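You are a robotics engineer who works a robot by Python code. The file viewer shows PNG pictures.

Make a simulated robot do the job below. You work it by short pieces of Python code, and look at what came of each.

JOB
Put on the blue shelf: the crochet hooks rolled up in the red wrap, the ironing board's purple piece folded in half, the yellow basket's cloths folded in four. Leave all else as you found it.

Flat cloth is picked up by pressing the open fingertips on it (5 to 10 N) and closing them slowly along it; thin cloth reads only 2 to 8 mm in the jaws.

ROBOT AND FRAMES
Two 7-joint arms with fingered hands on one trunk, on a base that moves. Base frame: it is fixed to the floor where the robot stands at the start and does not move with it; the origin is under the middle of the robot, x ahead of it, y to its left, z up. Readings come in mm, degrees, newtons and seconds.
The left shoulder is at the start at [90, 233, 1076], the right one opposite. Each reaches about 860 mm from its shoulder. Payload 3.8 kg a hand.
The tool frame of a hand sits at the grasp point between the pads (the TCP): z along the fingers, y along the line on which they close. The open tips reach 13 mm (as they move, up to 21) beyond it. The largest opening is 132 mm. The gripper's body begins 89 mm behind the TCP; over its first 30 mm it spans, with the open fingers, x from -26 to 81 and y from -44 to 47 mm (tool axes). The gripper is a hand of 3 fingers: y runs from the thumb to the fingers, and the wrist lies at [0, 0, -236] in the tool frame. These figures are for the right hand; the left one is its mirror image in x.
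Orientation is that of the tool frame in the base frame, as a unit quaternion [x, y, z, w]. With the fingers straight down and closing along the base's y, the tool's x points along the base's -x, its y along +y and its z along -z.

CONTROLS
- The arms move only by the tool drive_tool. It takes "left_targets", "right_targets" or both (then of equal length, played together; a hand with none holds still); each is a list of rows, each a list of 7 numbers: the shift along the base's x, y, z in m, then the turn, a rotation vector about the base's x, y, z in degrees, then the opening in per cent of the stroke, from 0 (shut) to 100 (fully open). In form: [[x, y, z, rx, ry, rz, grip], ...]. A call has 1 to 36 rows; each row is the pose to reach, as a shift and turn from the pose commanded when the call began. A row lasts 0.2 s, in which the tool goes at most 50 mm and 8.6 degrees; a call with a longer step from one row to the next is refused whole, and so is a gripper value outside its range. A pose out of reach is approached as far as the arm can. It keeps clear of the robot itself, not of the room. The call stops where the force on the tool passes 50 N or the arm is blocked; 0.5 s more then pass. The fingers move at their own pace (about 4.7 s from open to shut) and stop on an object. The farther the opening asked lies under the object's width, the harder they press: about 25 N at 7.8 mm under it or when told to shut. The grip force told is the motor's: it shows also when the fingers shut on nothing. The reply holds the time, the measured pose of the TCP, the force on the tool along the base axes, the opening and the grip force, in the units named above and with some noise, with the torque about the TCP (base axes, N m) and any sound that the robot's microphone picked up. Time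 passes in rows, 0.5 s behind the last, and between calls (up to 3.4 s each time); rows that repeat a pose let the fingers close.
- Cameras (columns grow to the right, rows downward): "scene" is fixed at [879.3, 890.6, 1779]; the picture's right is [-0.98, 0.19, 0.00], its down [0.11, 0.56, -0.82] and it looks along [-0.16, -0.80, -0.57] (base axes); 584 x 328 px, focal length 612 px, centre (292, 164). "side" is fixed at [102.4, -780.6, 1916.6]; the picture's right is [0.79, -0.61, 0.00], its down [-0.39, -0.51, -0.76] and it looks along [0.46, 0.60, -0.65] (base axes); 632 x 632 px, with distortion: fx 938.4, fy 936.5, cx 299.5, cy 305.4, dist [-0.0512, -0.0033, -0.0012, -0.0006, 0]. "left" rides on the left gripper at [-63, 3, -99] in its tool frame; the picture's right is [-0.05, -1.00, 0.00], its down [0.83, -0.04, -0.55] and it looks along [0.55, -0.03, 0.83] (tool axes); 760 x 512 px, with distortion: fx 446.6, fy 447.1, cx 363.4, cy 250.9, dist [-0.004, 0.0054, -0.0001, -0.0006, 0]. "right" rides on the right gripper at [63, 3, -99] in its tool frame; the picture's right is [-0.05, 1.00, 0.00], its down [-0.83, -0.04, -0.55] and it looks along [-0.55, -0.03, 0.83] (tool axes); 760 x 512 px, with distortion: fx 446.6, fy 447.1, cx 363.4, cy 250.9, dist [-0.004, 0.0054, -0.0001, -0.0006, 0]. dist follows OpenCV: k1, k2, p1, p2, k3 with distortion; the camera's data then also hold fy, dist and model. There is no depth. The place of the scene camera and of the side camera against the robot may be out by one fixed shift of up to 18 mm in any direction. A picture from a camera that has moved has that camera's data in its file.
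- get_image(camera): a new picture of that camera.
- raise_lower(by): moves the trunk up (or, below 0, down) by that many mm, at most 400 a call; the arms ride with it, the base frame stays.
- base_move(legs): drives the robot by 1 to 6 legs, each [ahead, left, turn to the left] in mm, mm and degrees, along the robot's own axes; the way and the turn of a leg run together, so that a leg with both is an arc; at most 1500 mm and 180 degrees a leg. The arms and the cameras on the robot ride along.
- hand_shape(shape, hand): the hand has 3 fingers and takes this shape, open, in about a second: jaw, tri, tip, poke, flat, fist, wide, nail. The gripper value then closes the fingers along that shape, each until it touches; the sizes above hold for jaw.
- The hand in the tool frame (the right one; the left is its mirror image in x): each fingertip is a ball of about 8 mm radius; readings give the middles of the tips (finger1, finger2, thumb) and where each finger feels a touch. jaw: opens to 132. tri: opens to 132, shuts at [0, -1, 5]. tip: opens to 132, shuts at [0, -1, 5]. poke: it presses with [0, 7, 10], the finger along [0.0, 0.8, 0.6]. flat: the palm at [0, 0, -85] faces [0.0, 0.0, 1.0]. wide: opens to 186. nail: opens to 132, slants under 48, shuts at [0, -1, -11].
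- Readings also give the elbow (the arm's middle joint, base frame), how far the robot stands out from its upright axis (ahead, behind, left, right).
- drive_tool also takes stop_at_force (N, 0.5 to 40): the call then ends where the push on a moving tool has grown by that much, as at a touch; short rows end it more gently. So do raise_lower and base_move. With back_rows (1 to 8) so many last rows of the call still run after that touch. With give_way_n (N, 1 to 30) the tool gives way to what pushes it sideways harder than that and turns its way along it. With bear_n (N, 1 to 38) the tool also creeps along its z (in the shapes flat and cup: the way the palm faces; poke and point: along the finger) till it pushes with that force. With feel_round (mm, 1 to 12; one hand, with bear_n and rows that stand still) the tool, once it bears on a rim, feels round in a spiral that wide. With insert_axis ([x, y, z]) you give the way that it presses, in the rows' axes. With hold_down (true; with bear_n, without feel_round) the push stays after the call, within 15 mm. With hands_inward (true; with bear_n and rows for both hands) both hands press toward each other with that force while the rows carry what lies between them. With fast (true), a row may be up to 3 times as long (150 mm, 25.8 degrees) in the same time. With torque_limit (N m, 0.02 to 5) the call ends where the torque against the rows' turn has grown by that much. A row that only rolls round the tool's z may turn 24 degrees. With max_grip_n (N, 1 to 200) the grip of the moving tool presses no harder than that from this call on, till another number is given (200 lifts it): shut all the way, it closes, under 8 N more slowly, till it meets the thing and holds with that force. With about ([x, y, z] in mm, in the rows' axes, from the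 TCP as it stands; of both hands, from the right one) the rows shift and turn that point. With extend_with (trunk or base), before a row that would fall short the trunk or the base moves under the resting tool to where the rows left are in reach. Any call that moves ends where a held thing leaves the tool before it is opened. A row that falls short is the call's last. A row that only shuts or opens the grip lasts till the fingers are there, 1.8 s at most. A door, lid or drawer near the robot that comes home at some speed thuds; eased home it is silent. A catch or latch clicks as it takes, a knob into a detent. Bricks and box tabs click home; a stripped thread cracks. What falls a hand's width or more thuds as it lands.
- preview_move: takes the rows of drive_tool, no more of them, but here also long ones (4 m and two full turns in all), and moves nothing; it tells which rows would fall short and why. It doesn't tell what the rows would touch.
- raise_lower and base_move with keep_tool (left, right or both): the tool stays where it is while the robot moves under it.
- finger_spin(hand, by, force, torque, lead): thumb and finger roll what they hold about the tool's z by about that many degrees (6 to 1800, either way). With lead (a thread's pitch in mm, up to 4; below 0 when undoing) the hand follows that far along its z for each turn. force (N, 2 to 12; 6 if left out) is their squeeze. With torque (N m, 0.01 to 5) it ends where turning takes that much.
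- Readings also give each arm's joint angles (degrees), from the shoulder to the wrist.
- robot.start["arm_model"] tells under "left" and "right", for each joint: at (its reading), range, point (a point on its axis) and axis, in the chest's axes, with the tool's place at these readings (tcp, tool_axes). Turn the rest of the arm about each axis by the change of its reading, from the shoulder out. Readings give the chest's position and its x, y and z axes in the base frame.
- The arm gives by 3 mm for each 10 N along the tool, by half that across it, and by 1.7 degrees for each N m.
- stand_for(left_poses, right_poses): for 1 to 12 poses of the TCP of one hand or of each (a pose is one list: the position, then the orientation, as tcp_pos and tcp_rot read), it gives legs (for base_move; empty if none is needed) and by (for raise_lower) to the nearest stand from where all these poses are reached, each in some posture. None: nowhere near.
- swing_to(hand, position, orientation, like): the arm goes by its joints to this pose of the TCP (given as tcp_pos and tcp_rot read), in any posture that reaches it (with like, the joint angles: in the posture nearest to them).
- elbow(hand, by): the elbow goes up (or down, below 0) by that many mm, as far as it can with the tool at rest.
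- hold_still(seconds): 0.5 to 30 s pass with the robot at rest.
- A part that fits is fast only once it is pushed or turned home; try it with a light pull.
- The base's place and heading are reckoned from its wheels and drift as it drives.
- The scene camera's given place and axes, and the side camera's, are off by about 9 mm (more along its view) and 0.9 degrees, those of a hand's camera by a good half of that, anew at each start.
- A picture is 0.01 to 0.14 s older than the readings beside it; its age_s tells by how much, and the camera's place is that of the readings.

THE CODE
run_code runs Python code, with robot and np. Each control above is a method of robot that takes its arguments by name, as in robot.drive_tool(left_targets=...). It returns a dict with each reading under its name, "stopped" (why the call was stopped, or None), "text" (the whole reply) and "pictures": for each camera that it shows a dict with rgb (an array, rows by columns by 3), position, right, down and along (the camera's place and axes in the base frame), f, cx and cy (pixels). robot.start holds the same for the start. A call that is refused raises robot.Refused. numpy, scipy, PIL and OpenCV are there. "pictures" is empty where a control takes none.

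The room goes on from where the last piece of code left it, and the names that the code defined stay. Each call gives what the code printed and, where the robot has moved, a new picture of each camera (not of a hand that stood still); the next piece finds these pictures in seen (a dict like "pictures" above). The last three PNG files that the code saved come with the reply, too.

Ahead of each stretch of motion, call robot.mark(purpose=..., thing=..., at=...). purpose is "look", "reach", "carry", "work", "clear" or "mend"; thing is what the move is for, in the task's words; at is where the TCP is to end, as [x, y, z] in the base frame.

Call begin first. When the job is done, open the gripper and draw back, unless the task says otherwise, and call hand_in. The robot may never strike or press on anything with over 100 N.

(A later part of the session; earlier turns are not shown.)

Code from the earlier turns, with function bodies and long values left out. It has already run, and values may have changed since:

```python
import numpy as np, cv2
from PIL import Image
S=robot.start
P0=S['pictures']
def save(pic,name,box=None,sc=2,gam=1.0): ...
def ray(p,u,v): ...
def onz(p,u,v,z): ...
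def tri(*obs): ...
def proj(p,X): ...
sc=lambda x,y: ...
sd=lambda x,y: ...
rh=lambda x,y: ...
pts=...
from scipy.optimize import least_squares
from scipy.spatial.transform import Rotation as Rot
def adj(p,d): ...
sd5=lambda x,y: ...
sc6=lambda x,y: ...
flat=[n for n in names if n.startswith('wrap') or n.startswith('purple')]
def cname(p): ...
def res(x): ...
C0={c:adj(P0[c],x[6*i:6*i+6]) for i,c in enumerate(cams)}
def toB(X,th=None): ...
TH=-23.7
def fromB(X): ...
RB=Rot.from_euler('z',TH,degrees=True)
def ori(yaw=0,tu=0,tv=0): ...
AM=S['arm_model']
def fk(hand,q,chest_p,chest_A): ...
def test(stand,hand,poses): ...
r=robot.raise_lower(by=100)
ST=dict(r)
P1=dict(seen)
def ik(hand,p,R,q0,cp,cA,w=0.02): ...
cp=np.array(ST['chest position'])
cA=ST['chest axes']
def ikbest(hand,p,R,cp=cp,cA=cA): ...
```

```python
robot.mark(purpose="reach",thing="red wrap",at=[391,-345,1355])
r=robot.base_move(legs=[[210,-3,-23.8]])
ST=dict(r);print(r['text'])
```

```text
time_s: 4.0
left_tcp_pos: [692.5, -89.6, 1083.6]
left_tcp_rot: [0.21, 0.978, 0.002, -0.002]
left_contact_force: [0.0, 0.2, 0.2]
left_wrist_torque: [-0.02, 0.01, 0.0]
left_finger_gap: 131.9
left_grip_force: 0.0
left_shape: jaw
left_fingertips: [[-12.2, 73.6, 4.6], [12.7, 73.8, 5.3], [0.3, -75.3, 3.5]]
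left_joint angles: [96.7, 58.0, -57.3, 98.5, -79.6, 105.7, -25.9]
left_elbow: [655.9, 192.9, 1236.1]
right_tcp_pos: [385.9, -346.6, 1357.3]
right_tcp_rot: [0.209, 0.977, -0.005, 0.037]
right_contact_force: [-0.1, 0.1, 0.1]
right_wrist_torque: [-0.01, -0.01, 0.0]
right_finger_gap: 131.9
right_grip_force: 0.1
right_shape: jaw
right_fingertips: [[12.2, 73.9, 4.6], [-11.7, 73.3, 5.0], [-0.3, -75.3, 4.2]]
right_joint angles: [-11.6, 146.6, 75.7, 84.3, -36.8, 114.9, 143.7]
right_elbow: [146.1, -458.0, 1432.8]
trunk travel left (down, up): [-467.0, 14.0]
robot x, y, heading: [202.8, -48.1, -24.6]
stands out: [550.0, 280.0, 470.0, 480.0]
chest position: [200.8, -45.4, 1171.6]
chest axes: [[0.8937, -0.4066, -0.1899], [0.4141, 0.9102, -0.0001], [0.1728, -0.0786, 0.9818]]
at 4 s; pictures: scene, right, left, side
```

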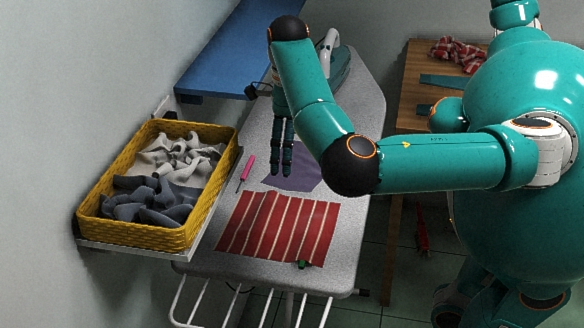

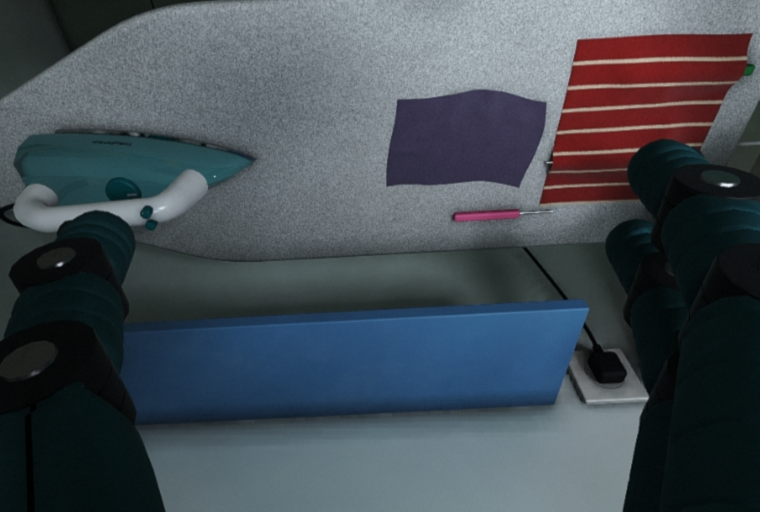

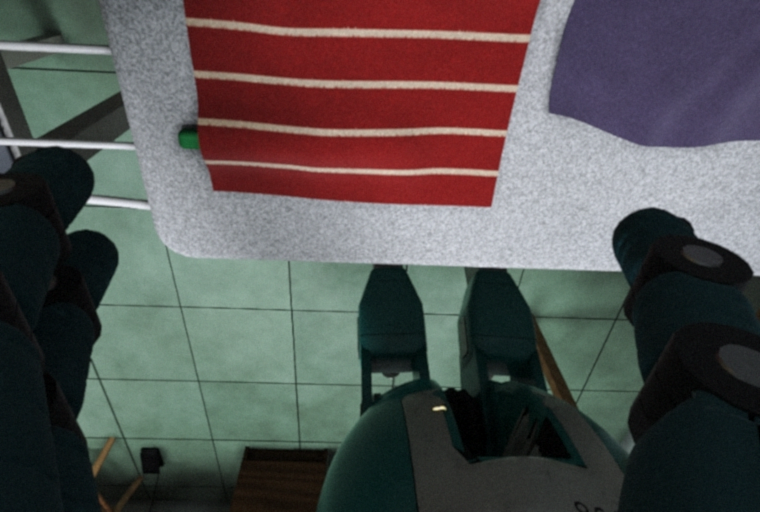

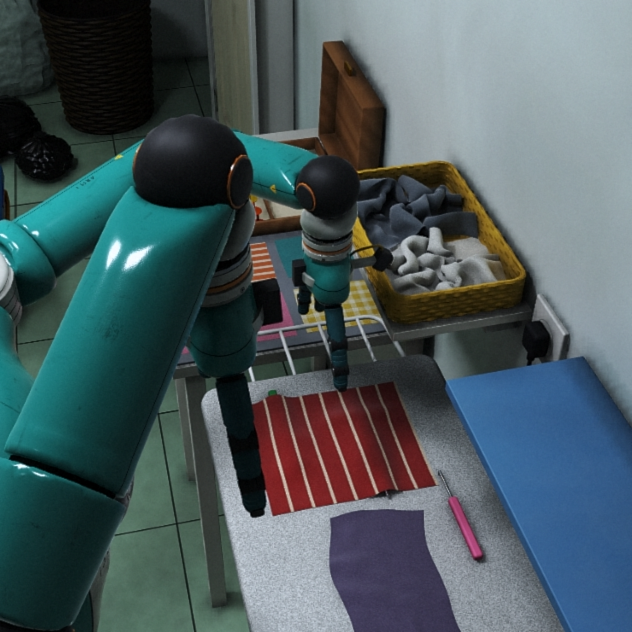

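```python
P2=dict(seen);ST2=dict(ST)
save(P2['right'],'a.png',(370,10,760,330),4)
save(P2['left'],'b.png',(140,0,640,290),3)
save(P1['right'],'c.png',(210,160,600,490),4)
```

```text
at 4 s; pictures: a.png, b.png, c.png
```

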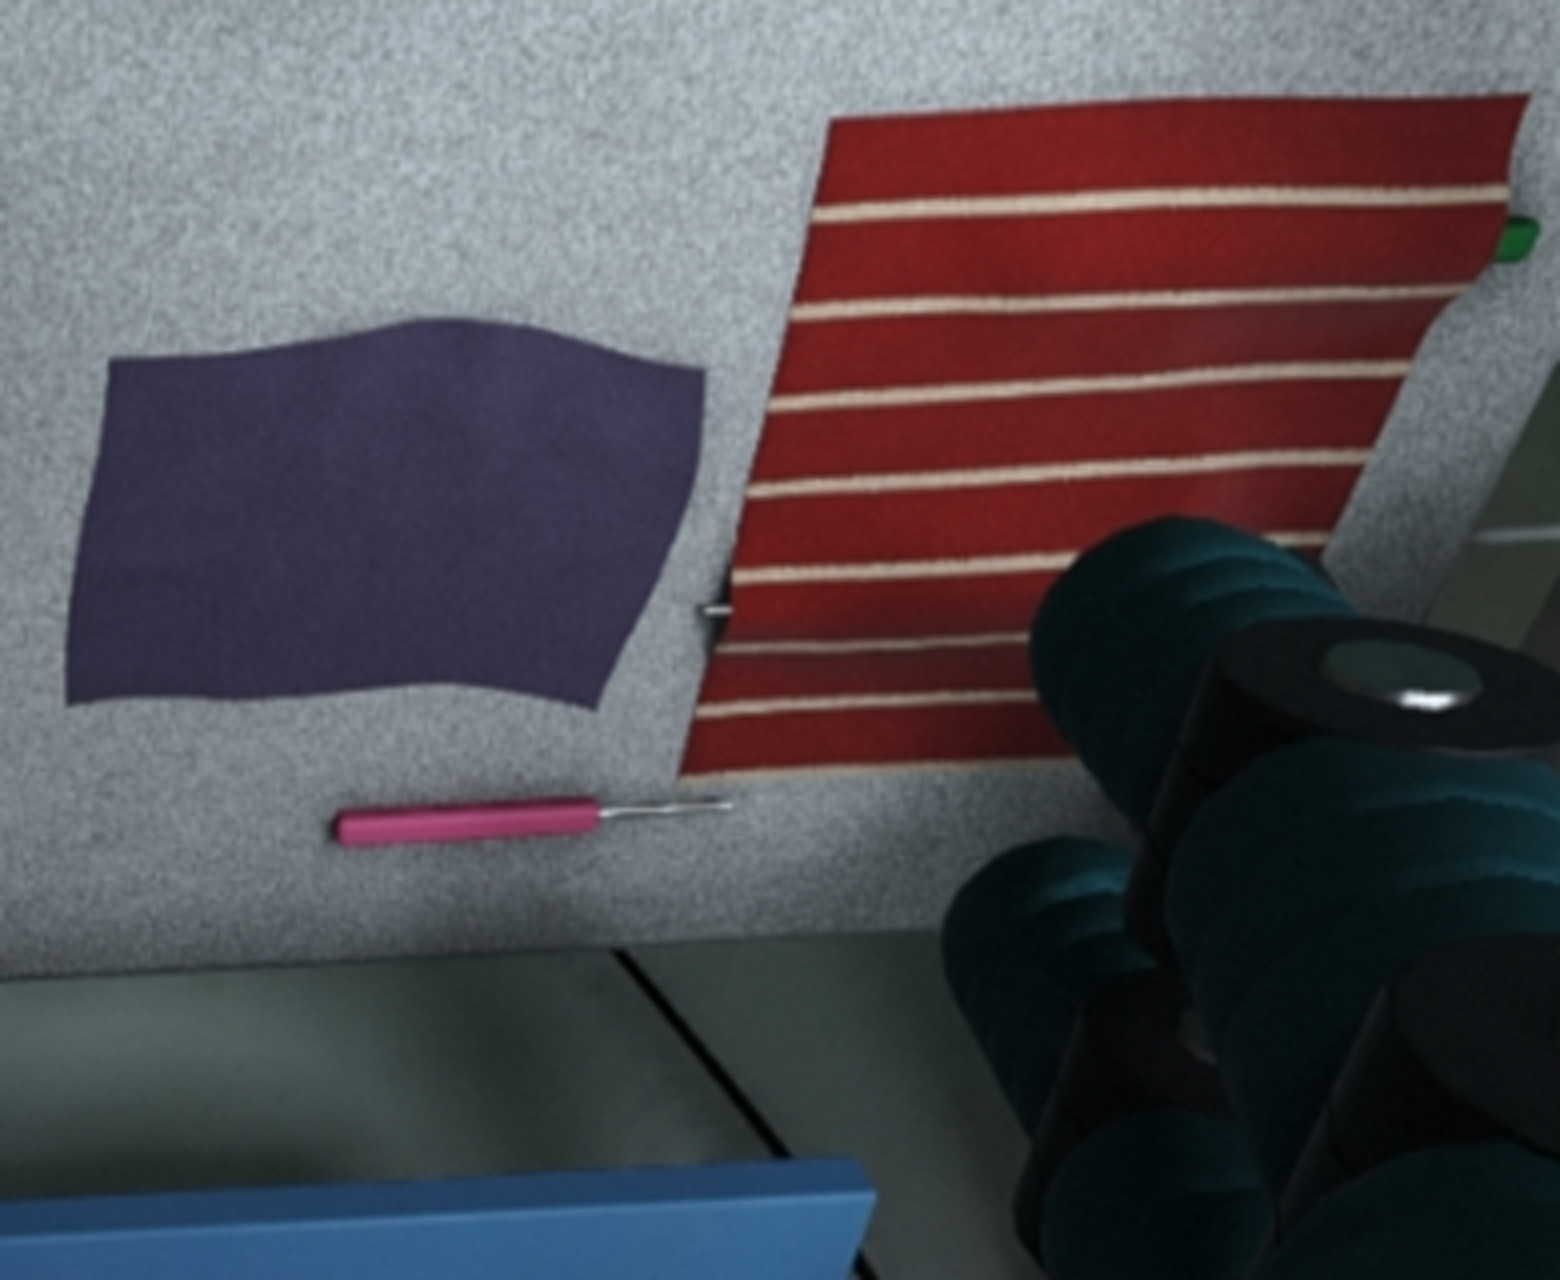

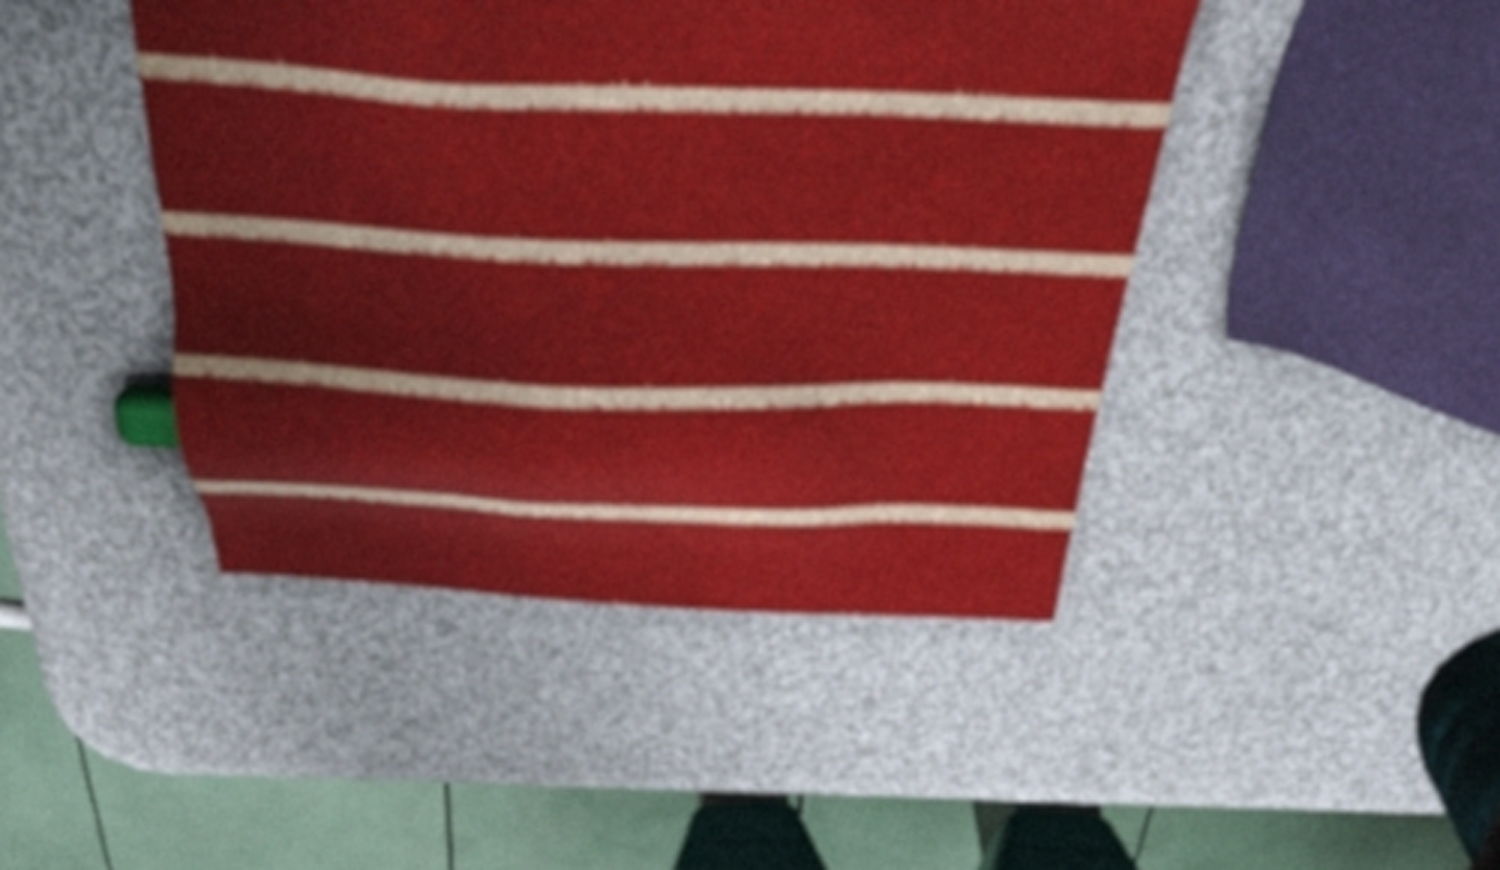

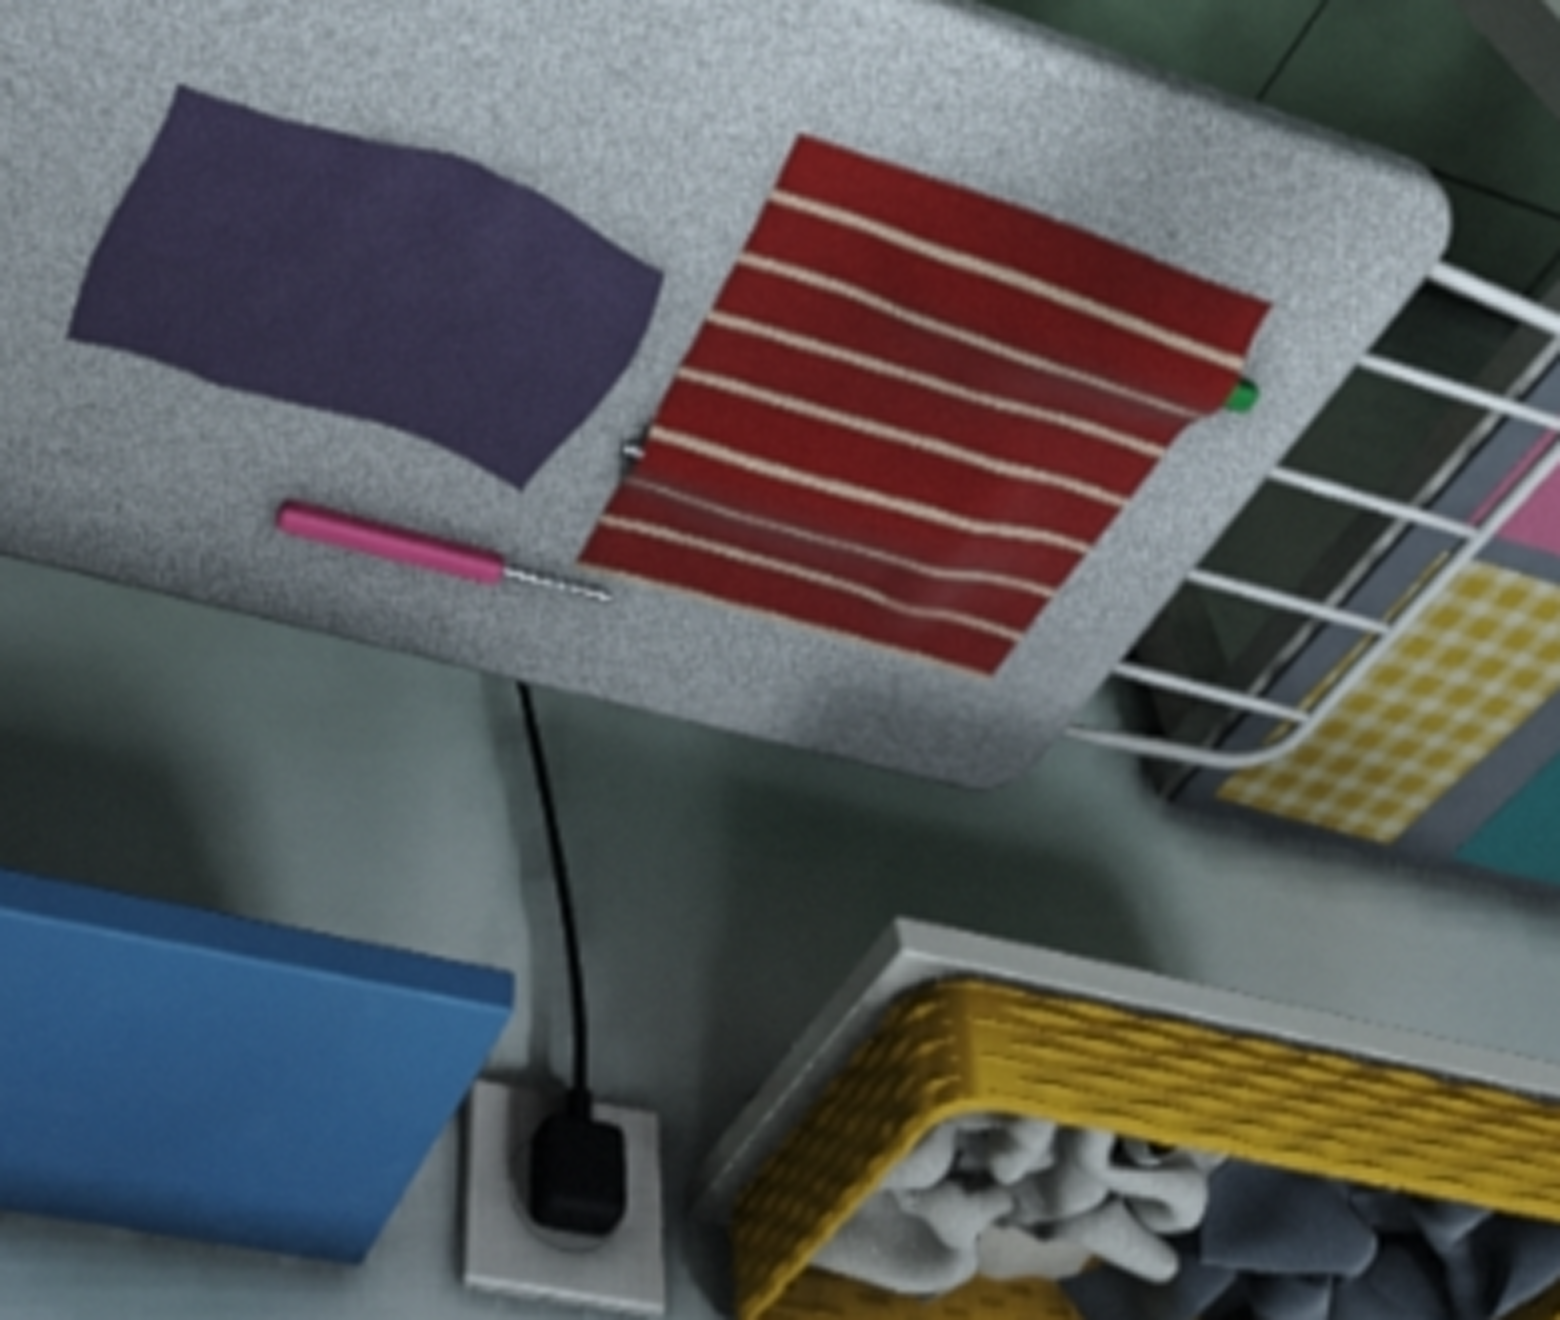

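```python
def mk(pid,x0,y0,s): return lambda x,y:(pid,x0+(x+.5)/s-.5,y0+(y+.5)/s-.5)
PICS={'scene':(P0['scene'],'scene',None),'side':(P0['side'],'side',None),'r0':(P0['right'],'right',0),'r1':(P1['right'],'right',0),'r2':(P2['right'],'right',1),'l2':(P2['left'],'left',1)}
OBS={n:[({'right':'r0'}.get(cname(p),cname(p)),u,v) for p,u,v in o] for n,o in pts.items()}
r2=mk('r2',370,10,4);l2=mk('l2',140,0,3);r1=mk('r1',210,160,4)
for n,o in {'wrap near-R':[r2(831,119),l2(1054,619),r1(800,133)],'wrap near-L':[r2(1531,94),l2(220,572),r1(1272,306)],'wrap far-L':[r1(992,679)],'wrap far-R':[r2(677,780),r1(577,562)],
 'purple nearL':[r2(706,370),l2(1226,337),r1(664,273)],'purple farL':[r2(598,712),r1(522,491)],'purple nearR':[r2(109,358),r1(180,86)],'purple farR':[r2(66,706),r1(67,337)],
 'pink tip':[r2(733,805),r1(611,598)],'tip3':[r2(699,609),r1(624,449)],'shelf front-left':[r2(876,1196),r1(513,1007)],'shelf back-left':[r1(360,1263),('r2',555.5,403.5)],'bshelf front-right top':[r1(903,950)],'iron tip':[('r2',257,158.5),('r1',105,180.5)]}.items(): OBS[n]+=o
OBS['pink neck']=[r2(598,815),r1(503,571),('scene',)+sc(770,720)[1:],('side',)+sd(787,594)[1:],('r0',)+rh(456,510)[1:]]
FLAT=list(flat)
def camadj(p,d):
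    A=np.stack([p['right'],p['down'],p['along']],1).astype(float)
    A2=A@Rot.from_rotvec(np.radians(d[3:6])).as_matrix()
    q=dict(p);q['position']=np.array(p['position'])+A@d[:3];q['right'],q['down'],q['along']=A2.T
    return q
def drift(p,d):
    R=Rot.from_euler('z',d[2],degrees=True).as_matrix();q=dict(p)
    q['position']=R@np.array(p['position'])+[d[0],d[1],0]
    for a in('right','down','along'): q[a]=R@np.array(p[a])
    return q
CN=['scene','side','right','left']
def runBA(extra=None,verbose=True):
    names=list(OBS);hp=[k for k in PICS if PICS[k][2] is not None];nh=len(hp)
    def unpack(x):
        M={c:x[6*i:6*i+6] for i,c in enumerate(CN)};D=x[24:27];zb=x[27];N=x[28:28+6*nh].reshape(-1,6);X=x[28+6*nh:].reshape(-1,3)
        C={}
        for k,(p,c,ep) in PICS.items():
            q=camadj(p,M[c]+(N[hp.index(k)] if ep is not None else 0))
            C[k]=drift(q,D) if ep==0 else q
        return M,D,zb,N,X,C
    def f(x):
        M,D,zb,N,X,C=unpack(x);r=[]
        for k in PICS:
            ii=[(i,u,v) for i,n in enumerate(names) for kk,u,v in OBS[n] if kk==k]
            if ii:
                ii=np.array(ii);r+=list(((proj(C[k],X[ii[:,0].astype(int)])-ii[:,1:])/0.6).ravel())
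        for n,Xi in zip(names,X):
            if n in FLAT: r.append((Xi[2]-zb)/0.7)
        for c in CN:
            s=(12,0.6) if c in('scene','side') else (3,0.35)
            r+=list(M[c][:3]/s[0])+list(M[c][3:]/s[1])
        r+=list(D/[5,5,0.7])+list((N/[1.5,1.5,1.5,.15,.15,.15]).ravel())
        XD=dict(zip(names,X))
        r.append(XD['shelf front-left'][2]-XD['shelf back-left'][2]);r.append(XD['bshelf front-right top'][2]-XD['bshelf front-left top'][2])
        if extra: r+=extra(zb,XD)
        return np.array(r)
    x0=np.r_[np.zeros(27),885,np.zeros(6*nh),np.concatenate([tri(*[(PICS[k][0],u,v) for k,u,v in OBS[n]])[0] for n in names])]
    s=least_squares(f,x0,loss='soft_l1')
    M,D,zb,N,X,C=unpack(s.x)
    if verbose:
        for c in CN: print(c,M[c].round(2).tolist())
        print('drift',D,'zb',zb,'maxres',np.abs(s.fun).max())
        for n,Xi in zip(names,X): print(n,toB(Xi))
    return M,zb,dict(zip(names,X)),C
MNT,zb,XX,CC=runBA()
def cal(name,pics=None): return camadj((pics or seen)[name],MNT[name])
for k,u,v,z in[('l2',300,259,zb-5),('l2',600,269,zb-5),('r2',220,261,zb-5),('r2',600,243,zb-5),('r2',130,331,1122),('r2',145,424,1122),('r2',585,301,1104)]: print(k,toB(onz(CC[k],u,v,z)))
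```

```text
scene [-1.4, 14.83, -1.96, -0.68, 0.05, 0.35]
side [16.1, -0.93, 14.99, 0.19, -0.26, -0.27]
right [-1.95, 1.35, 0.16, -0.36, 0.36, 0.35]
left [-0.73, 1.86, 0.77, -0.18, -0.06, 0.51]
drift [ 1.8 -2.3 -0.3] zb 883.7712159735761 maxres 2.528884477750028
wrap near-R [572.2  97.9 883.5]
wrap near-L [578.5 305.9 883.8]
wrap far-L [809.3 304.3 883.5]
wrap far-R [804.7  95.8 883.2]
purple nearL [645.4  74.1 885.5]
purple farL [771.6  59.3 883.9]
purple nearR [ 630.  -118.2  883.7]
purple farR [ 756.4 -135.4  883.8]
pink tip [813.6 115.7 889.4]
pink end [813.2 -33.5 890.6]
green end [618.2 320.4 889.9]
tip3 [732.3  89.6 886.6]
shelf front-left [ 780.3   65.  1122.2]
shelf back-left [ 958.7   64.9 1122.6]
bshelf front-right top [ 760.8  202.1 1082.1]
bshelf front-left top [ 761.7  521.3 1082. ]
iron tip [ 696.3 -312.9  891.8]
pink neck [814.   65.  889.8]
l2 [514.9 245.1 878.8]
l2 [513.8  -7.9 878.8]
r2 [ 881.3 -413.5  878.8]
r2 [889.9 211.9 878.8]
r2 [ 777.2 -427.8 1122. ]
r2 [ 957.5 -477.2 1122. ]
r2 [ 788.7   70.7 1104. ]
at 4 s; pictures: none, as the robot has not moved
```

```python
from scipy.interpolate import PchipInterpolator
from scipy.spatial.transform import Slerp
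from scipy.ndimage import gaussian_filter1d
GR={'left':100.,'right':100.}
def pose(h):
    return toB(ST[h+'_tcp_pos']),RB.inv()*Rot.from_quat(ST[h+'_tcp_rot'])
def pc(mm): return float(np.clip(mm/132*100,0,100))
def plan(h,W,step=35,astep=7.5,n=None,ease=True,smooth=0.25):
    """W: list of (pos,Rot or None,grip% or None[,step]); returns absolute B-frame samples"""
    p0,R0=pose(h);P=[p0];Rs=[R0];G=[GR[h]];T=[0]
    for w in W:
        p=np.array(w[0],float) if w[0] is not None else P[-1];R=w[1] if w[1] is not None else Rs[-1];g=w[2] if w[2] is not None else G[-1]
        s=w[3] if len(w)>3 else step
        T.append(T[-1]+max(np.linalg.norm(p-P[-1])/s,np.degrees((R*Rs[-1].inv()).magnitude())/astep,0.3));P.append(p);Rs.append(R);G.append(g)
    T=np.array(T);P=np.array(P)
    N=max(int(np.ceil(T[-1]+(1.5 if ease else 0))),1)
    if n: N=max(N,n)
    k=np.arange(1,N+1)
    if ease and N>=4:
        vv=np.ones(N);vv[0]=vv[-1]=0.45;vv[1]=vv[-2]=0.85;t=np.cumsum(vv)/vv.sum()*T[-1]
    else: t=k/N*T[-1]
    t=np.clip(t,0,T[-1])
    lin=np.stack([np.interp(t,T,P[:,i]) for i in range(3)],1)
    pp=lin if len(P)<3 else 0.4*lin+0.6*PchipInterpolator(T,P)(t)
    rr=Slerp(T,Rot.concatenate(Rs))(t)
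    gg=np.interp(t,T,G)
    return pp,rr,gg
def rows(h,pl):
    p0,R0=pose(h);pp,rr,gg=pl;out=[]
    for i in range(len(pp)):
        d=fromB(pp[i]-p0)/1000;rv=np.degrees((RB*rr[i]*R0.inv()*RB.inv()).as_rotvec())
        out.append([float(a) for a in list(d)+list(rv)+[np.clip(gg[i],0,100)]])
    return out
def both(L=None,R=None,n=None,**k):
    pl={h:plan(h,W,n=n,**k) for h,W in(('left',L),('right',R)) if W}
    N=max(len(v[0]) for v in pl.values())
    return {h+'_targets':rows(h,plan(h,W,n=N,**k)) for h,W in(('left',L),('right',R)) if W}
def show(hs=('left','right')):
    print('t',ST['time_s'],'stopped:',ST.get('stopped'))
    for h in hs:
        p,R=pose(h);M=R.as_matrix()
        print(h,'B',p,'z',M[:,2].round(2).tolist(),'y',M[:,1].round(2).tolist(),'F',toB(ST[h+'_contact_force']),'gap',ST[h+'_finger_gap'],'grip',ST[h+'_grip_force'],'\n   q',ST[h+'_joint angles'],'elbow',toB(ST[h+'_elbow']),'tips',ST[h+'_fingertips'])
    known=('time_s','left_tcp','right_tcp','left_contact','right_contact','left_wrist','right_wrist','left_finger_gap','right_finger_gap','left_grip_f','right_grip_f','left_shape','right_shape','left_fingertips','right_fingertips','left_joint','right_joint','left_elbow','right_elbow','trunk travel','robot x','stands out','chest ')
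    for l in ST['text'].split('\n'):
        if not l.startswith(known): print('  >',l)
def drive(T,quiet=False,**k):
    global ST
    r=robot.drive_tool(**T,**k);ST=dict(r)
    for h in('left','right'):
        if h+'_targets' in T: GR[h]=T[h+'_targets'][-1][6]
    if not quiet: show([h for h in('left','right') if h+'_targets' in T])
    return r
def prev(T):
    print({k:len(v) for k,v in T.items()},robot.preview_move(**T)['text'])
def mark(purpose,thing,at): robot.mark(purpose=purpose,thing=thing,at=[float(round(a)) for a in fromB(at)])
T=both(L=[((590,370,1060),ori(0),None)],R=[((600,20,1150),ori(90),pc(70)),((685,127,950),ori(90),pc(34))],step=30)
prev(T)
```

```text
{'left_targets': 20, 'right_targets': 20} right hand would fall short: row 2, 3, 4, 5, 6, 7, 8, 9, 10, 11, 12, 13, 14, 15, 16, 17, 18, 19, 20 (row 2: joint 2, 6 at its end (1 is at the shoulder); short by 13.0 mm and 0.0 degrees; the last pose is in reach with the trunk moved by -200.0 mm; with extend_with the robot looks for a place from which the rows are in reach)
left fingertips at the last pose, as now bent (base frame): [[752.0, 61.0, 1055.0], [762.0, 83.0, 1055.0], [621.0, 131.0, 1056.0]]
right fingertips at the last pose, as now bent (base frame): [[698.0, -87.0, 945.0], [720.0, -97.0, 945.0], [649.0, -228.0, 946.0]]
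at 4 s; pictures: scene, side
```

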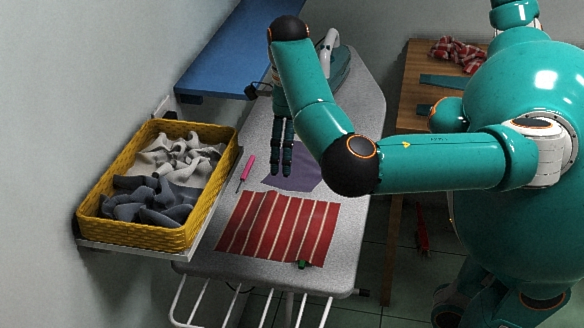

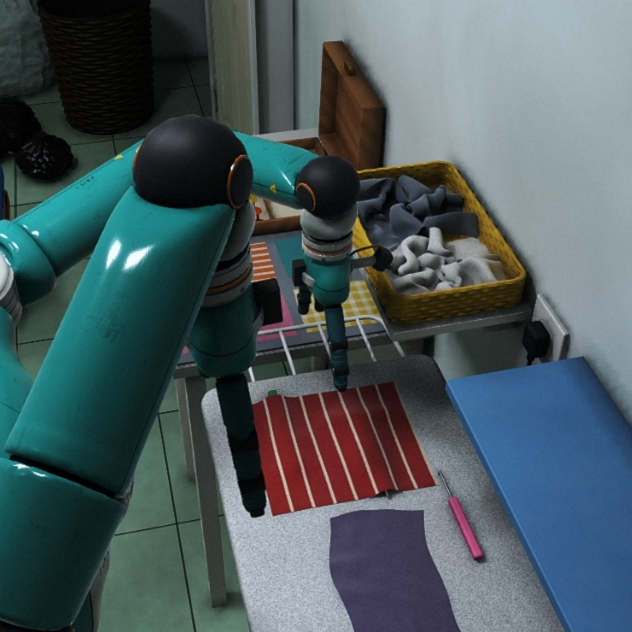

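```python
def chest(): return np.array(ST['chest position']),ST['chest axes']
def ikB(h,p,R,q0,w=0.02): return ik(h,fromB(p),RB*R,np.array(q0,float),*chest(),w=w)
def fkB(h,q):
    T,R,pp=fk(h,q,*chest());return toB(T),RB.inv()*Rot.from_matrix(R),toB(np.array(pp))
BOX={'blue':((778,-560,1085),(960,66,1123)),'bshelf':((759,200,1050),(960,523,1083)),'basket':((763,213,1080),(952,518,1137)),'iron':((630,-600,880),(760,-310,1020)),'wall':((958,-2000,0),(1100,2000,2500))}
BOX['blue']=((778,-560,1103),(960,66,1123));BOX['bshelf']=((759,200,1065),(960,523,1083))
def spheres(h,q):
    T,R,pp=fkB(h,q);M=R.as_matrix();s=1 if h=='right' else -1;out=[]
    for a in np.linspace(0,1,7): out.append((pp[3]*(1-a)+pp[5]*a,58-14*a,'fore'))
    for z,rr in((-200,40),(-170,40),(-140,42),(-110,42)): out.append((T+M@[0,0,z],rr,'hand'))
    out.append((T+M@[s*68,0,-106],22,'cam'));out.append((T+M@[s*50,0,-135],15,'cam'))
    for z in(-70,-40,-10): out.append((T+M@[0,0,z],28,'fing'))
    return out
def clear(h,q):
    best=(1e9,)
    for c,rr,nm in spheres(h,q):
        for k,(lo,hi) in BOX.items():
            d=np.linalg.norm(np.maximum(np.maximum(np.array(lo)-c,c-np.array(hi)),0))-rr
            if d<best[0]: best=(round(float(d)),nm,k)
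    return best
def checkpath(h,pl,every=3):
    q=np.array(ST[h+'_joint angles']);out=[]
    for i in range(len(pl[0])):
        q,e=ikB(h,pl[0][i],pl[1][i],q)
        if i%every==0 or i==len(pl[0])-1: print(i,pl[0][i],q.round(),round(e,1),clear(h,q))
q0=np.array(ST['right_joint angles'])
for tgt in[(620,20,1060),(640,60,1020)]:
    q1,e=ikB('right',tgt,ori(92),[90,35,-70,90,-90,90,155]);print(q1,e)
    for a in np.linspace(0,1,8):
        q=q0*(1-a)+q1*a;T,R,pp=fkB('right',q);print(T,R.as_matrix()[:,2].round(2).tolist(),pp[3],clear('right',q))
print(ikB('right',(685,127,890),ori(90),q1),ikB('right',(640,5,890),ori(90),q1))
```

```text
[107.2  40.5 -68.4  98.9 -77.1  96.  170. ] 0.010527535315491776
[ 493.1 -162.4 1357.3] [0.07, 0.01, -1.0] [ 317.3 -360.6 1432.9] (348, 'fing', 'blue')
[ 504.6 -276.5 1362.4] [0.22, 0.12, -0.97] [ 263.9 -430.  1395.2] (344, 'fing', 'blue')
[ 522.4 -360.2 1318.3] [0.28, 0.26, -0.92] [ 250.3 -484.4 1327.2] (299, 'fing', 'iron')
[ 564.9 -378.1 1243.7] [0.25, 0.42, -0.87] [ 284.1 -511.3 1252.9] (214, 'fing', 'iron')
[ 620.2 -318.  1173.4] [0.13, 0.52, -0.85] [ 355.9 -501.5 1198.4] (134, 'fing', 'iron')
[ 655.6 -201.1 1126.1] [-0.03, 0.49, -0.87] [ 442.6 -452.7 1181.5] (95, 'fing', 'blue')
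[ 650.5  -73.  1093.8] [-0.1, 0.3, -0.95] [ 515.3 -370.8 1205.5] (96, 'fing', 'blue')
[ 620.   20. 1060.] [-0.0, 0.0, -1.0] [ 550.4 -268.4 1258.4] (123, 'hand', 'blue')
[102.1  31.  -66.4  90.6 -85.3  97.2 168.8] 0.0019961379255139552
[ 493.1 -162.4 1357.3] [0.07, 0.01, -1.0] [ 317.3 -360.6 1432.9] (348, 'fing', 'blue')
[ 509.7 -288.1 1362.2] [0.23, 0.13, -0.96] [ 264.9 -435.4 1389.5] (340, 'fing', 'blue')
[ 531.7 -381.2 1309.5] [0.3, 0.29, -0.91] [ 254.2 -491.3 1313.6] (287, 'fing', 'iron')
[ 580.7 -400.  1221. ] [0.25, 0.45, -0.86] [ 292.7 -514.7 1231.1] (188, 'fing', 'iron')
[ 643.5 -330.5 1138. ] [0.11, 0.55, -0.83] [ 369.8 -496.6 1169.6] (98, 'fing', 'iron')
[ 683.5 -196.9 1084.1] [-0.06, 0.51, -0.86] [ 460.  -435.8 1147.8] (62, 'hand', 'blue')
[ 677.1  -50.4 1051.4] [-0.13, 0.31, -0.94] [ 532.6 -340.6 1168. ] (50, 'hand', 'blue')
[ 640.   60. 1020.] [-0.0, 0.0, -1.0] [ 563.7 -226.4 1216.5] (96, 'hand', 'blue')
(array([ 96.1,  13.7, -75.1,  66.2, -94.9,  86. , 160.8]), np.float64(0.006736026891975549)) (array([ 88.4,  36.8, -73.7,  98.4, -96.6,  86.9, 168.7]), np.float64(0.002951139584172819))
at 4 s; pictures: none, as the robot has not moved
```

```python
mark("reach","crochet hooks",(600,370,1040))
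ST=dict(robot.hand_shape(shape='tip',hand='left'));show(['left'])
T=both(L=[((600,370,1040),ori(0),pc(32))],n=16)
drive(T)
q1,e=ikB('right',(625,40,1050),ori(-90),[105,40,-68,99,-77,96,-10]);print(q1,e)
mark("reach","red wrap",(625,40,1050))
try:
    ST=dict(robot.swing_to(hand='right',position=list(fromB((625,40,1050))),orientation=list((RB*ori(-90)).as_quat()),like=[float(a) for a in q1]));show(['right'])
except robot.Refused as ex: print('refused',ex)
```

```text
t 4.9 stopped: None
left B [ 670.8  196.  1082.8] z [-0.0, 0.0, -1.0] y [0.01, 1.0, 0.0] F [-0.1 -0.   0.3] gap 131.9 grip 0.1 
   q [96.7, 58.0, -57.3, 98.5, -79.6, 105.7, -25.9] elbow [ 523.   440.3 1236.1] tips [[-12.2, 73.6, 4.6], [12.7, 73.8, 5.3], [0.3, -75.3, 3.5]]
t 8.6 stopped: None
left B [ 599.2  370.5 1040.1] z [0.0, -0.0, -1.0] y [1.0, -0.0, 0.0] F [-0.1 -0.1  0.1] gap 34.0 grip 0.0 
   q [79.1, 92.1, -53.3, 116.8, -75.5, 94.5, -133.3] elbow [ 375.7  566.6 1245.2] tips [[-12.0, 23.3, 3.4], [12.0, 23.0, 3.9], [-0.1, -22.6, 3.3]]
  > left joints allow a turn about the tool's z of: [40.0, -300.0]
[106.9  36.7 -68.8  95.9 -78.8  95.6  -7.7] 0.0006539394664178811
refused it found no way there; nothing moved
at 9 s; pictures: scene, left, side
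```

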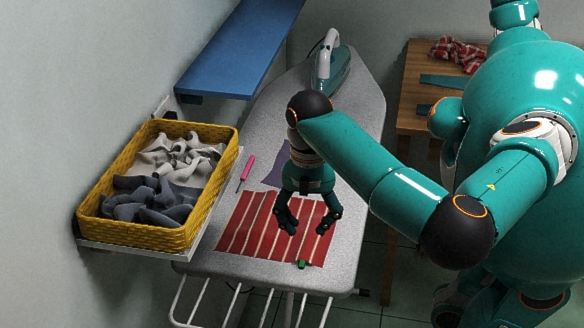

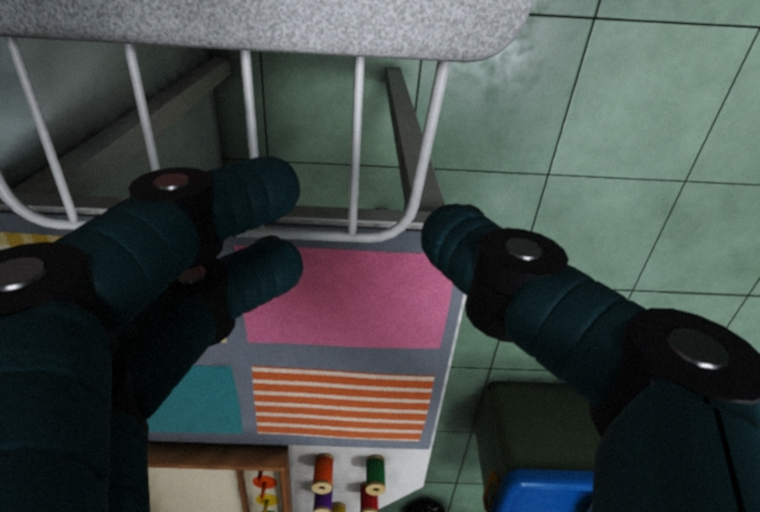

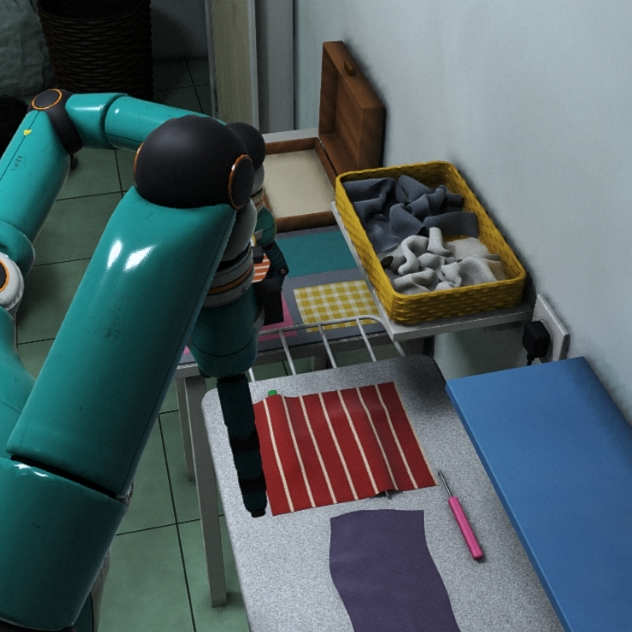

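```python
def prevq(T): 
    t=robot.preview_move(**T)['text'];return ({k:len(v) for k,v in T.items()},'\n'.join(l for l in t.split('\n') if 'fingertips' not in l))
cands={
'a':[((500,-250,1230),ori(125),pc(110)),((560,-220,1090),ori(170),pc(80)),((630,-30,1020),ori(230),pc(50)),((680,120,960),ori(270),pc(34))],
'b':[((520,-320,1280),ori(125,10,10),pc(110)),((580,-300,1150),ori(170,10,20),pc(80)),((630,-80,1050),ori(230,0,10),pc(50)),((680,120,960),ori(270),pc(34))],
'c':[((520,-200,1200),ori(125,0,10),pc(110)),((570,-140,1080),ori(170,0,10),pc(80)),((630,0,1010),ori(230),pc(50)),((680,120,960),ori(270),pc(34))],
'd':[((540,-260,1300),ori(120,15,15),pc(110)),((590,-230,1170),ori(165,10,20),pc(80)),((635,-60,1050),ori(225,0,10),pc(50)),((680,120,960),ori(270),pc(34))],
}
for k,W in cands.items():
    print(k,prevq(both(R=W,step=38,astep=7.8)))
```

```text
a ({'right_targets': 25}, 'right hand would fall short: row 16, 17, 18, 19, 20, 21, 22, 23, 24, 25 (row 16: joint 2 at its end (1 is at the shoulder); short by 31.0 mm and 8.0 degrees; another posture of the arm reaches the last pose; with extend_with the robot looks for a place from which the rows are in reach)')
b ({'right_targets': 26}, 'right hand would fall short: row 19, 20, 21, 22, 23, 24, 25, 26 (row 19: joint 2 at its end (1 is at the shoulder); short by 26.0 mm and 6.0 degrees; another posture of the arm reaches the last pose; with extend_with the robot looks for a place from which the rows are in reach)')
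c ({'right_targets': 25}, 'right hand would fall short: row 14, 15, 16, 17, 18, 19, 20, 21, 22, 23, 24, 25 (row 14: joint 2 at its end (1 is at the shoulder); short by 15.0 mm and 6.0 degrees; another posture of the arm reaches the last pose; with extend_with the robot looks for a place from which the rows are in reach)')
d ({'right_targets': 26}, 'right hand would fall short: row 18, 19, 20, 21, 22, 23, 24, 25, 26 (row 18: joint 2 at its end (1 is at the shoulder); short by 20.0 mm and 5.0 degrees; another posture of the arm reaches the last pose; with extend_with the robot looks for a place from which the rows are in reach)')
at 9 s; pictures: scene, side
```

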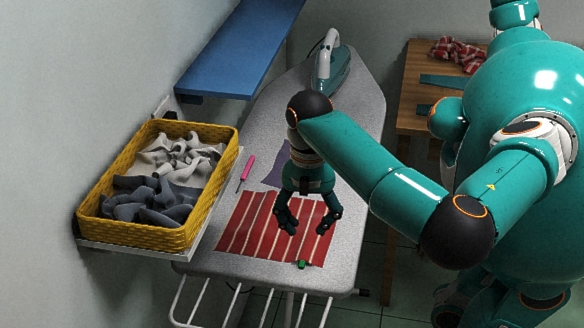

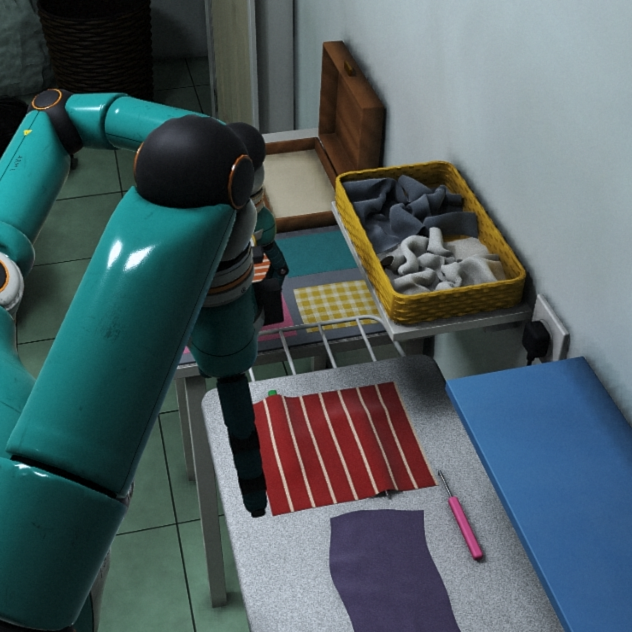

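```python
q0=np.array(ST['right_joint angles'])
W=[]
for a in np.linspace(0,1,9)[1:]:
    T_,R_,pp=fkB('right',q0*(1-a)+q1*a);W.append((T_,R_,pc(132-90*a)))
print(prevq(both(R=W,step=38,astep=7.8)))
for tgt,o,like in[((600,-220,1100),ori(200),[85,75,-50,105,-70,95,60]),((590,-280,1120),ori(200),[80,80,-45,105,-70,95,60]),((600,-150,1080),ori(220),[90,65,-55,105,-70,95,40])]:
    q2,e=ikB('right',tgt,o,like);print(tgt,q2,e)
    a0=pose('right')[0];d=np.array(tgt)-a0;d/=np.linalg.norm(d);dev=0;cl=1e9
    for a in np.linspace(0,1,12):
        q=q0*(1-a)+q2*a;T_,R_,pp=fkB('right',q);dev=max(dev,np.linalg.norm(np.cross(T_-a0,d)));cl=min(cl,clear('right',q)[0])
    print(dev,cl)
```

```text
({'right_targets': 29}, 'right hand would fall short: row 20, 21, 22, 23, 24, 25, 26, 27, 28, 29 (row 20: joint 1, 2 at its end (1 is at the shoulder); short by 10.0 mm and 3.0 degrees; another posture of the arm reaches the last pose; with extend_with the robot looks for a place from which the rows are in reach)')
(600, -220, 1100) [ 89.6  77.2 -49.  113.7 -72.3 106.4  40.3] 0.0020331285837449833
187.19091216517324 95
(590, -280, 1120) [ 84.2  85.3 -42.1 111.7 -70.7 109.7  31. ] 0.0032619615025967536
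160.93500671691513 93
(600, -150, 1080) [ 94.5  67.4 -55.2 115.1 -74.  102.9  30.9] 0.0010600022010196
211.009421388138 100
at 9 s; pictures: scene, side
```

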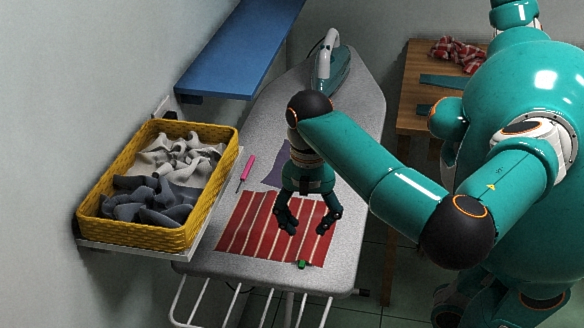

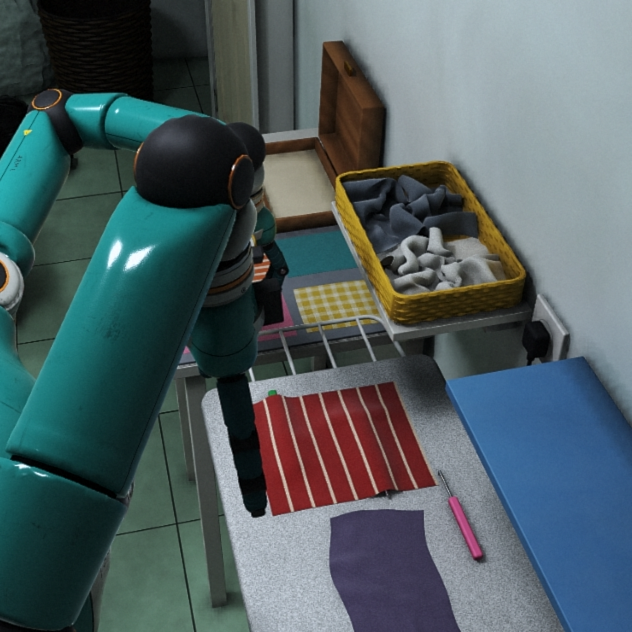

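```python
tgt=(600,-220,1100);o=ori(205)
q2,e=ikB('right',tgt,o,[85,75,-50,105,-70,95,60])
mark("reach","red wrap",(682,127,935))
try:
    ST=dict(robot.swing_to(hand='right',position=[float(a) for a in fromB(tgt)],orientation=[float(a) for a in (RB*o).as_quat()],like=[float(a) for a in q2]));show(['right'])
    W=[((650,20,1010),ori(250),pc(60)),((682,127,935),ori(270),pc(34))]
    T=both(R=W,step=30,n=18);pv=prevq(T);print(pv)
    if 'short' not in pv[1]: drive(T)
except robot.Refused as ex: print('refused',ex)
```

```text
t 12.9 stopped: None
right B [ 599.8 -220.3 1099.6] z [0.0, -0.0, -1.0] y [-0.91, -0.42, 0.0] F [ 0.2 -0.   0. ] gap 131.9 grip 0.0 
   q [89.1, 76.9, -48.8, 113.7, -72.7, 106.6, 35.4] elbow [ 434.9 -451.  1243. ] tips [[12.2, 73.9, 4.6], [-11.7, 73.3, 5.0], [-0.3, -75.3, 4.2]]
({'right_targets': 18}, 'every row is in reach')
t 17.0 stopped: None
right B [682.4 126.5 935.4] z [-0.0, -0.0, -1.0] y [0.0, -1.0, 0.0] F [ 0.  -0.1  0. ] gap 33.6 grip 0.1 
   q [98.7, 15.2, -71.1, 68.3, -93.6, 90.9, -18.1] elbow [ 562.5 -147.2 1169. ] tips [[12.5, 24.5, 5.7], [-12.3, 24.0, 5.2], [-0.6, -22.9, 3.1]]
  > right joints allow a turn about the tool's z of: [190.0, -150.0]
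at 17 s; pictures: scene, right, side
```

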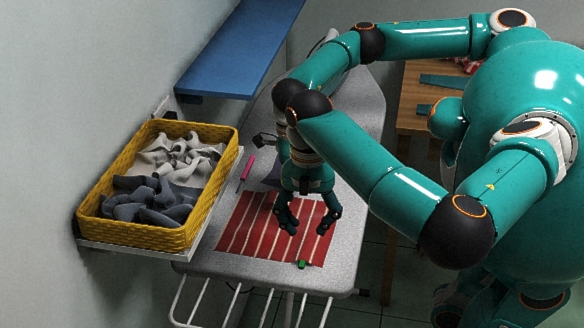

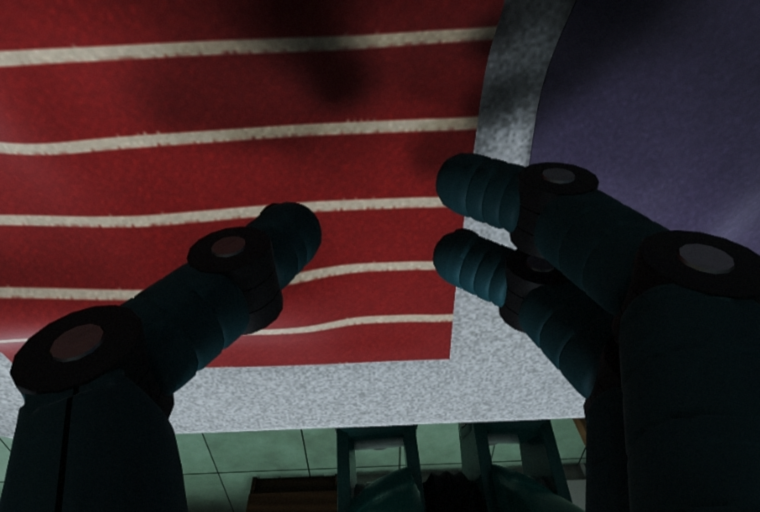

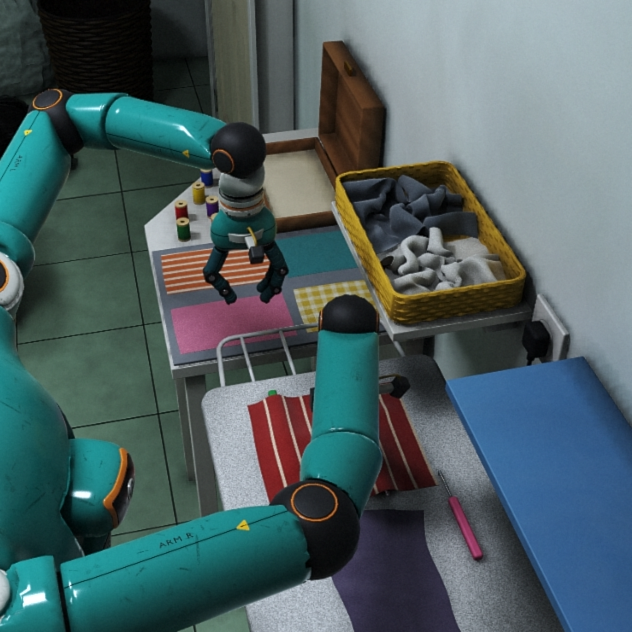

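```python
def topv(c,ur=(480,900),vr=(-300,380),z=None,s=2,gam=0.8,marks=(),grid=50):
    """top view: up=+u, left=+v"""
    z=zb if z is None else z
    U=np.arange(ur[1],ur[0],-1/s);V=np.arange(vr[1],vr[0],-1/s)
    UU,VV=np.meshgrid(U,V,indexing='ij');X=fromB(np.stack([UU,VV,np.full_like(UU,z)],-1).reshape(-1,3))
    Xc=X-np.array(c['position']);d=Xc@np.array(c['along']);x=Xc@np.array(c['right'])/d;y=Xc@np.array(c['down'])/d
    k=np.array(c.get('dist',np.zeros(5)));r2=x*x+y*y;f=1+k[0]*r2+k[1]*r2*r2
    xd=x*f+2*k[2]*x*y+k[3]*(r2+2*x*x);yd=y*f+k[2]*(r2+2*y*y)+2*k[3]*x*y
    mx=(c['f']*xd+c['cx']);my=(c.get('fy',c['f'])*yd+c['cy']);mx[(d<5)|(r2>2)]=-10
    im=cv2.remap(np.ascontiguousarray(c['rgb']),mx.reshape(UU.shape).astype(np.float32),my.reshape(UU.shape).astype(np.float32),cv2.INTER_CUBIC)
    im=(255*(im/255.)**gam).astype(np.uint8);ov=im.copy()
    for u in range(int(np.ceil(ur[0]/grid))*grid,ur[1],grid):
        y=int((ur[1]-u)*s);cv2.line(ov,(0,y),(im.shape[1],y),(255,255,0),1)
    for v in range(int(np.ceil(vr[0]/grid))*grid,vr[1],grid):
        x=int((vr[1]-v)*s);cv2.line(ov,(x,0),(x,im.shape[0]),(255,255,0),1)
    im=cv2.addWeighted(im,0.7,ov,0.3,0)
    for u in range(int(np.ceil(ur[0]/grid))*grid,ur[1],grid): cv2.putText(im,str(u),(2,int((ur[1]-u)*s)-2),0,0.45,(255,255,0),1)
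    for v in range(int(np.ceil(vr[0]/grid))*grid,vr[1],grid): cv2.putText(im,str(v),(int((vr[1]-v)*s)+2,12),0,0.45,(255,255,0),1)
    for m in marks: cv2.circle(im,(int((vr[1]-m[1])*s),int((ur[1]-m[0])*s)),int(4*s),(0,255,0),1)
    return im
def tips(h):
    p,R=pose(h);return np.array([p+R.apply(t) for t in ST[h+'_fingertips']])
def sv(im,name): Image.fromarray(im).save(name)
c=cal('right')
sv(topv(c,(540,800),(20,260),s=3,marks=tips('right')),'a.png')
print(toB(onz(c,450,358,zb)),toB(onz(c,476,125,zb)),proj(c,fromB(tips('right'))))
```

```text
[576.3  91.1 883.8] [692.2  88.9 883.8] [[464.4 176.6]
 [456.5 257.2]
 [286.4 234.3]]
at 17 s; pictures: a.png
```

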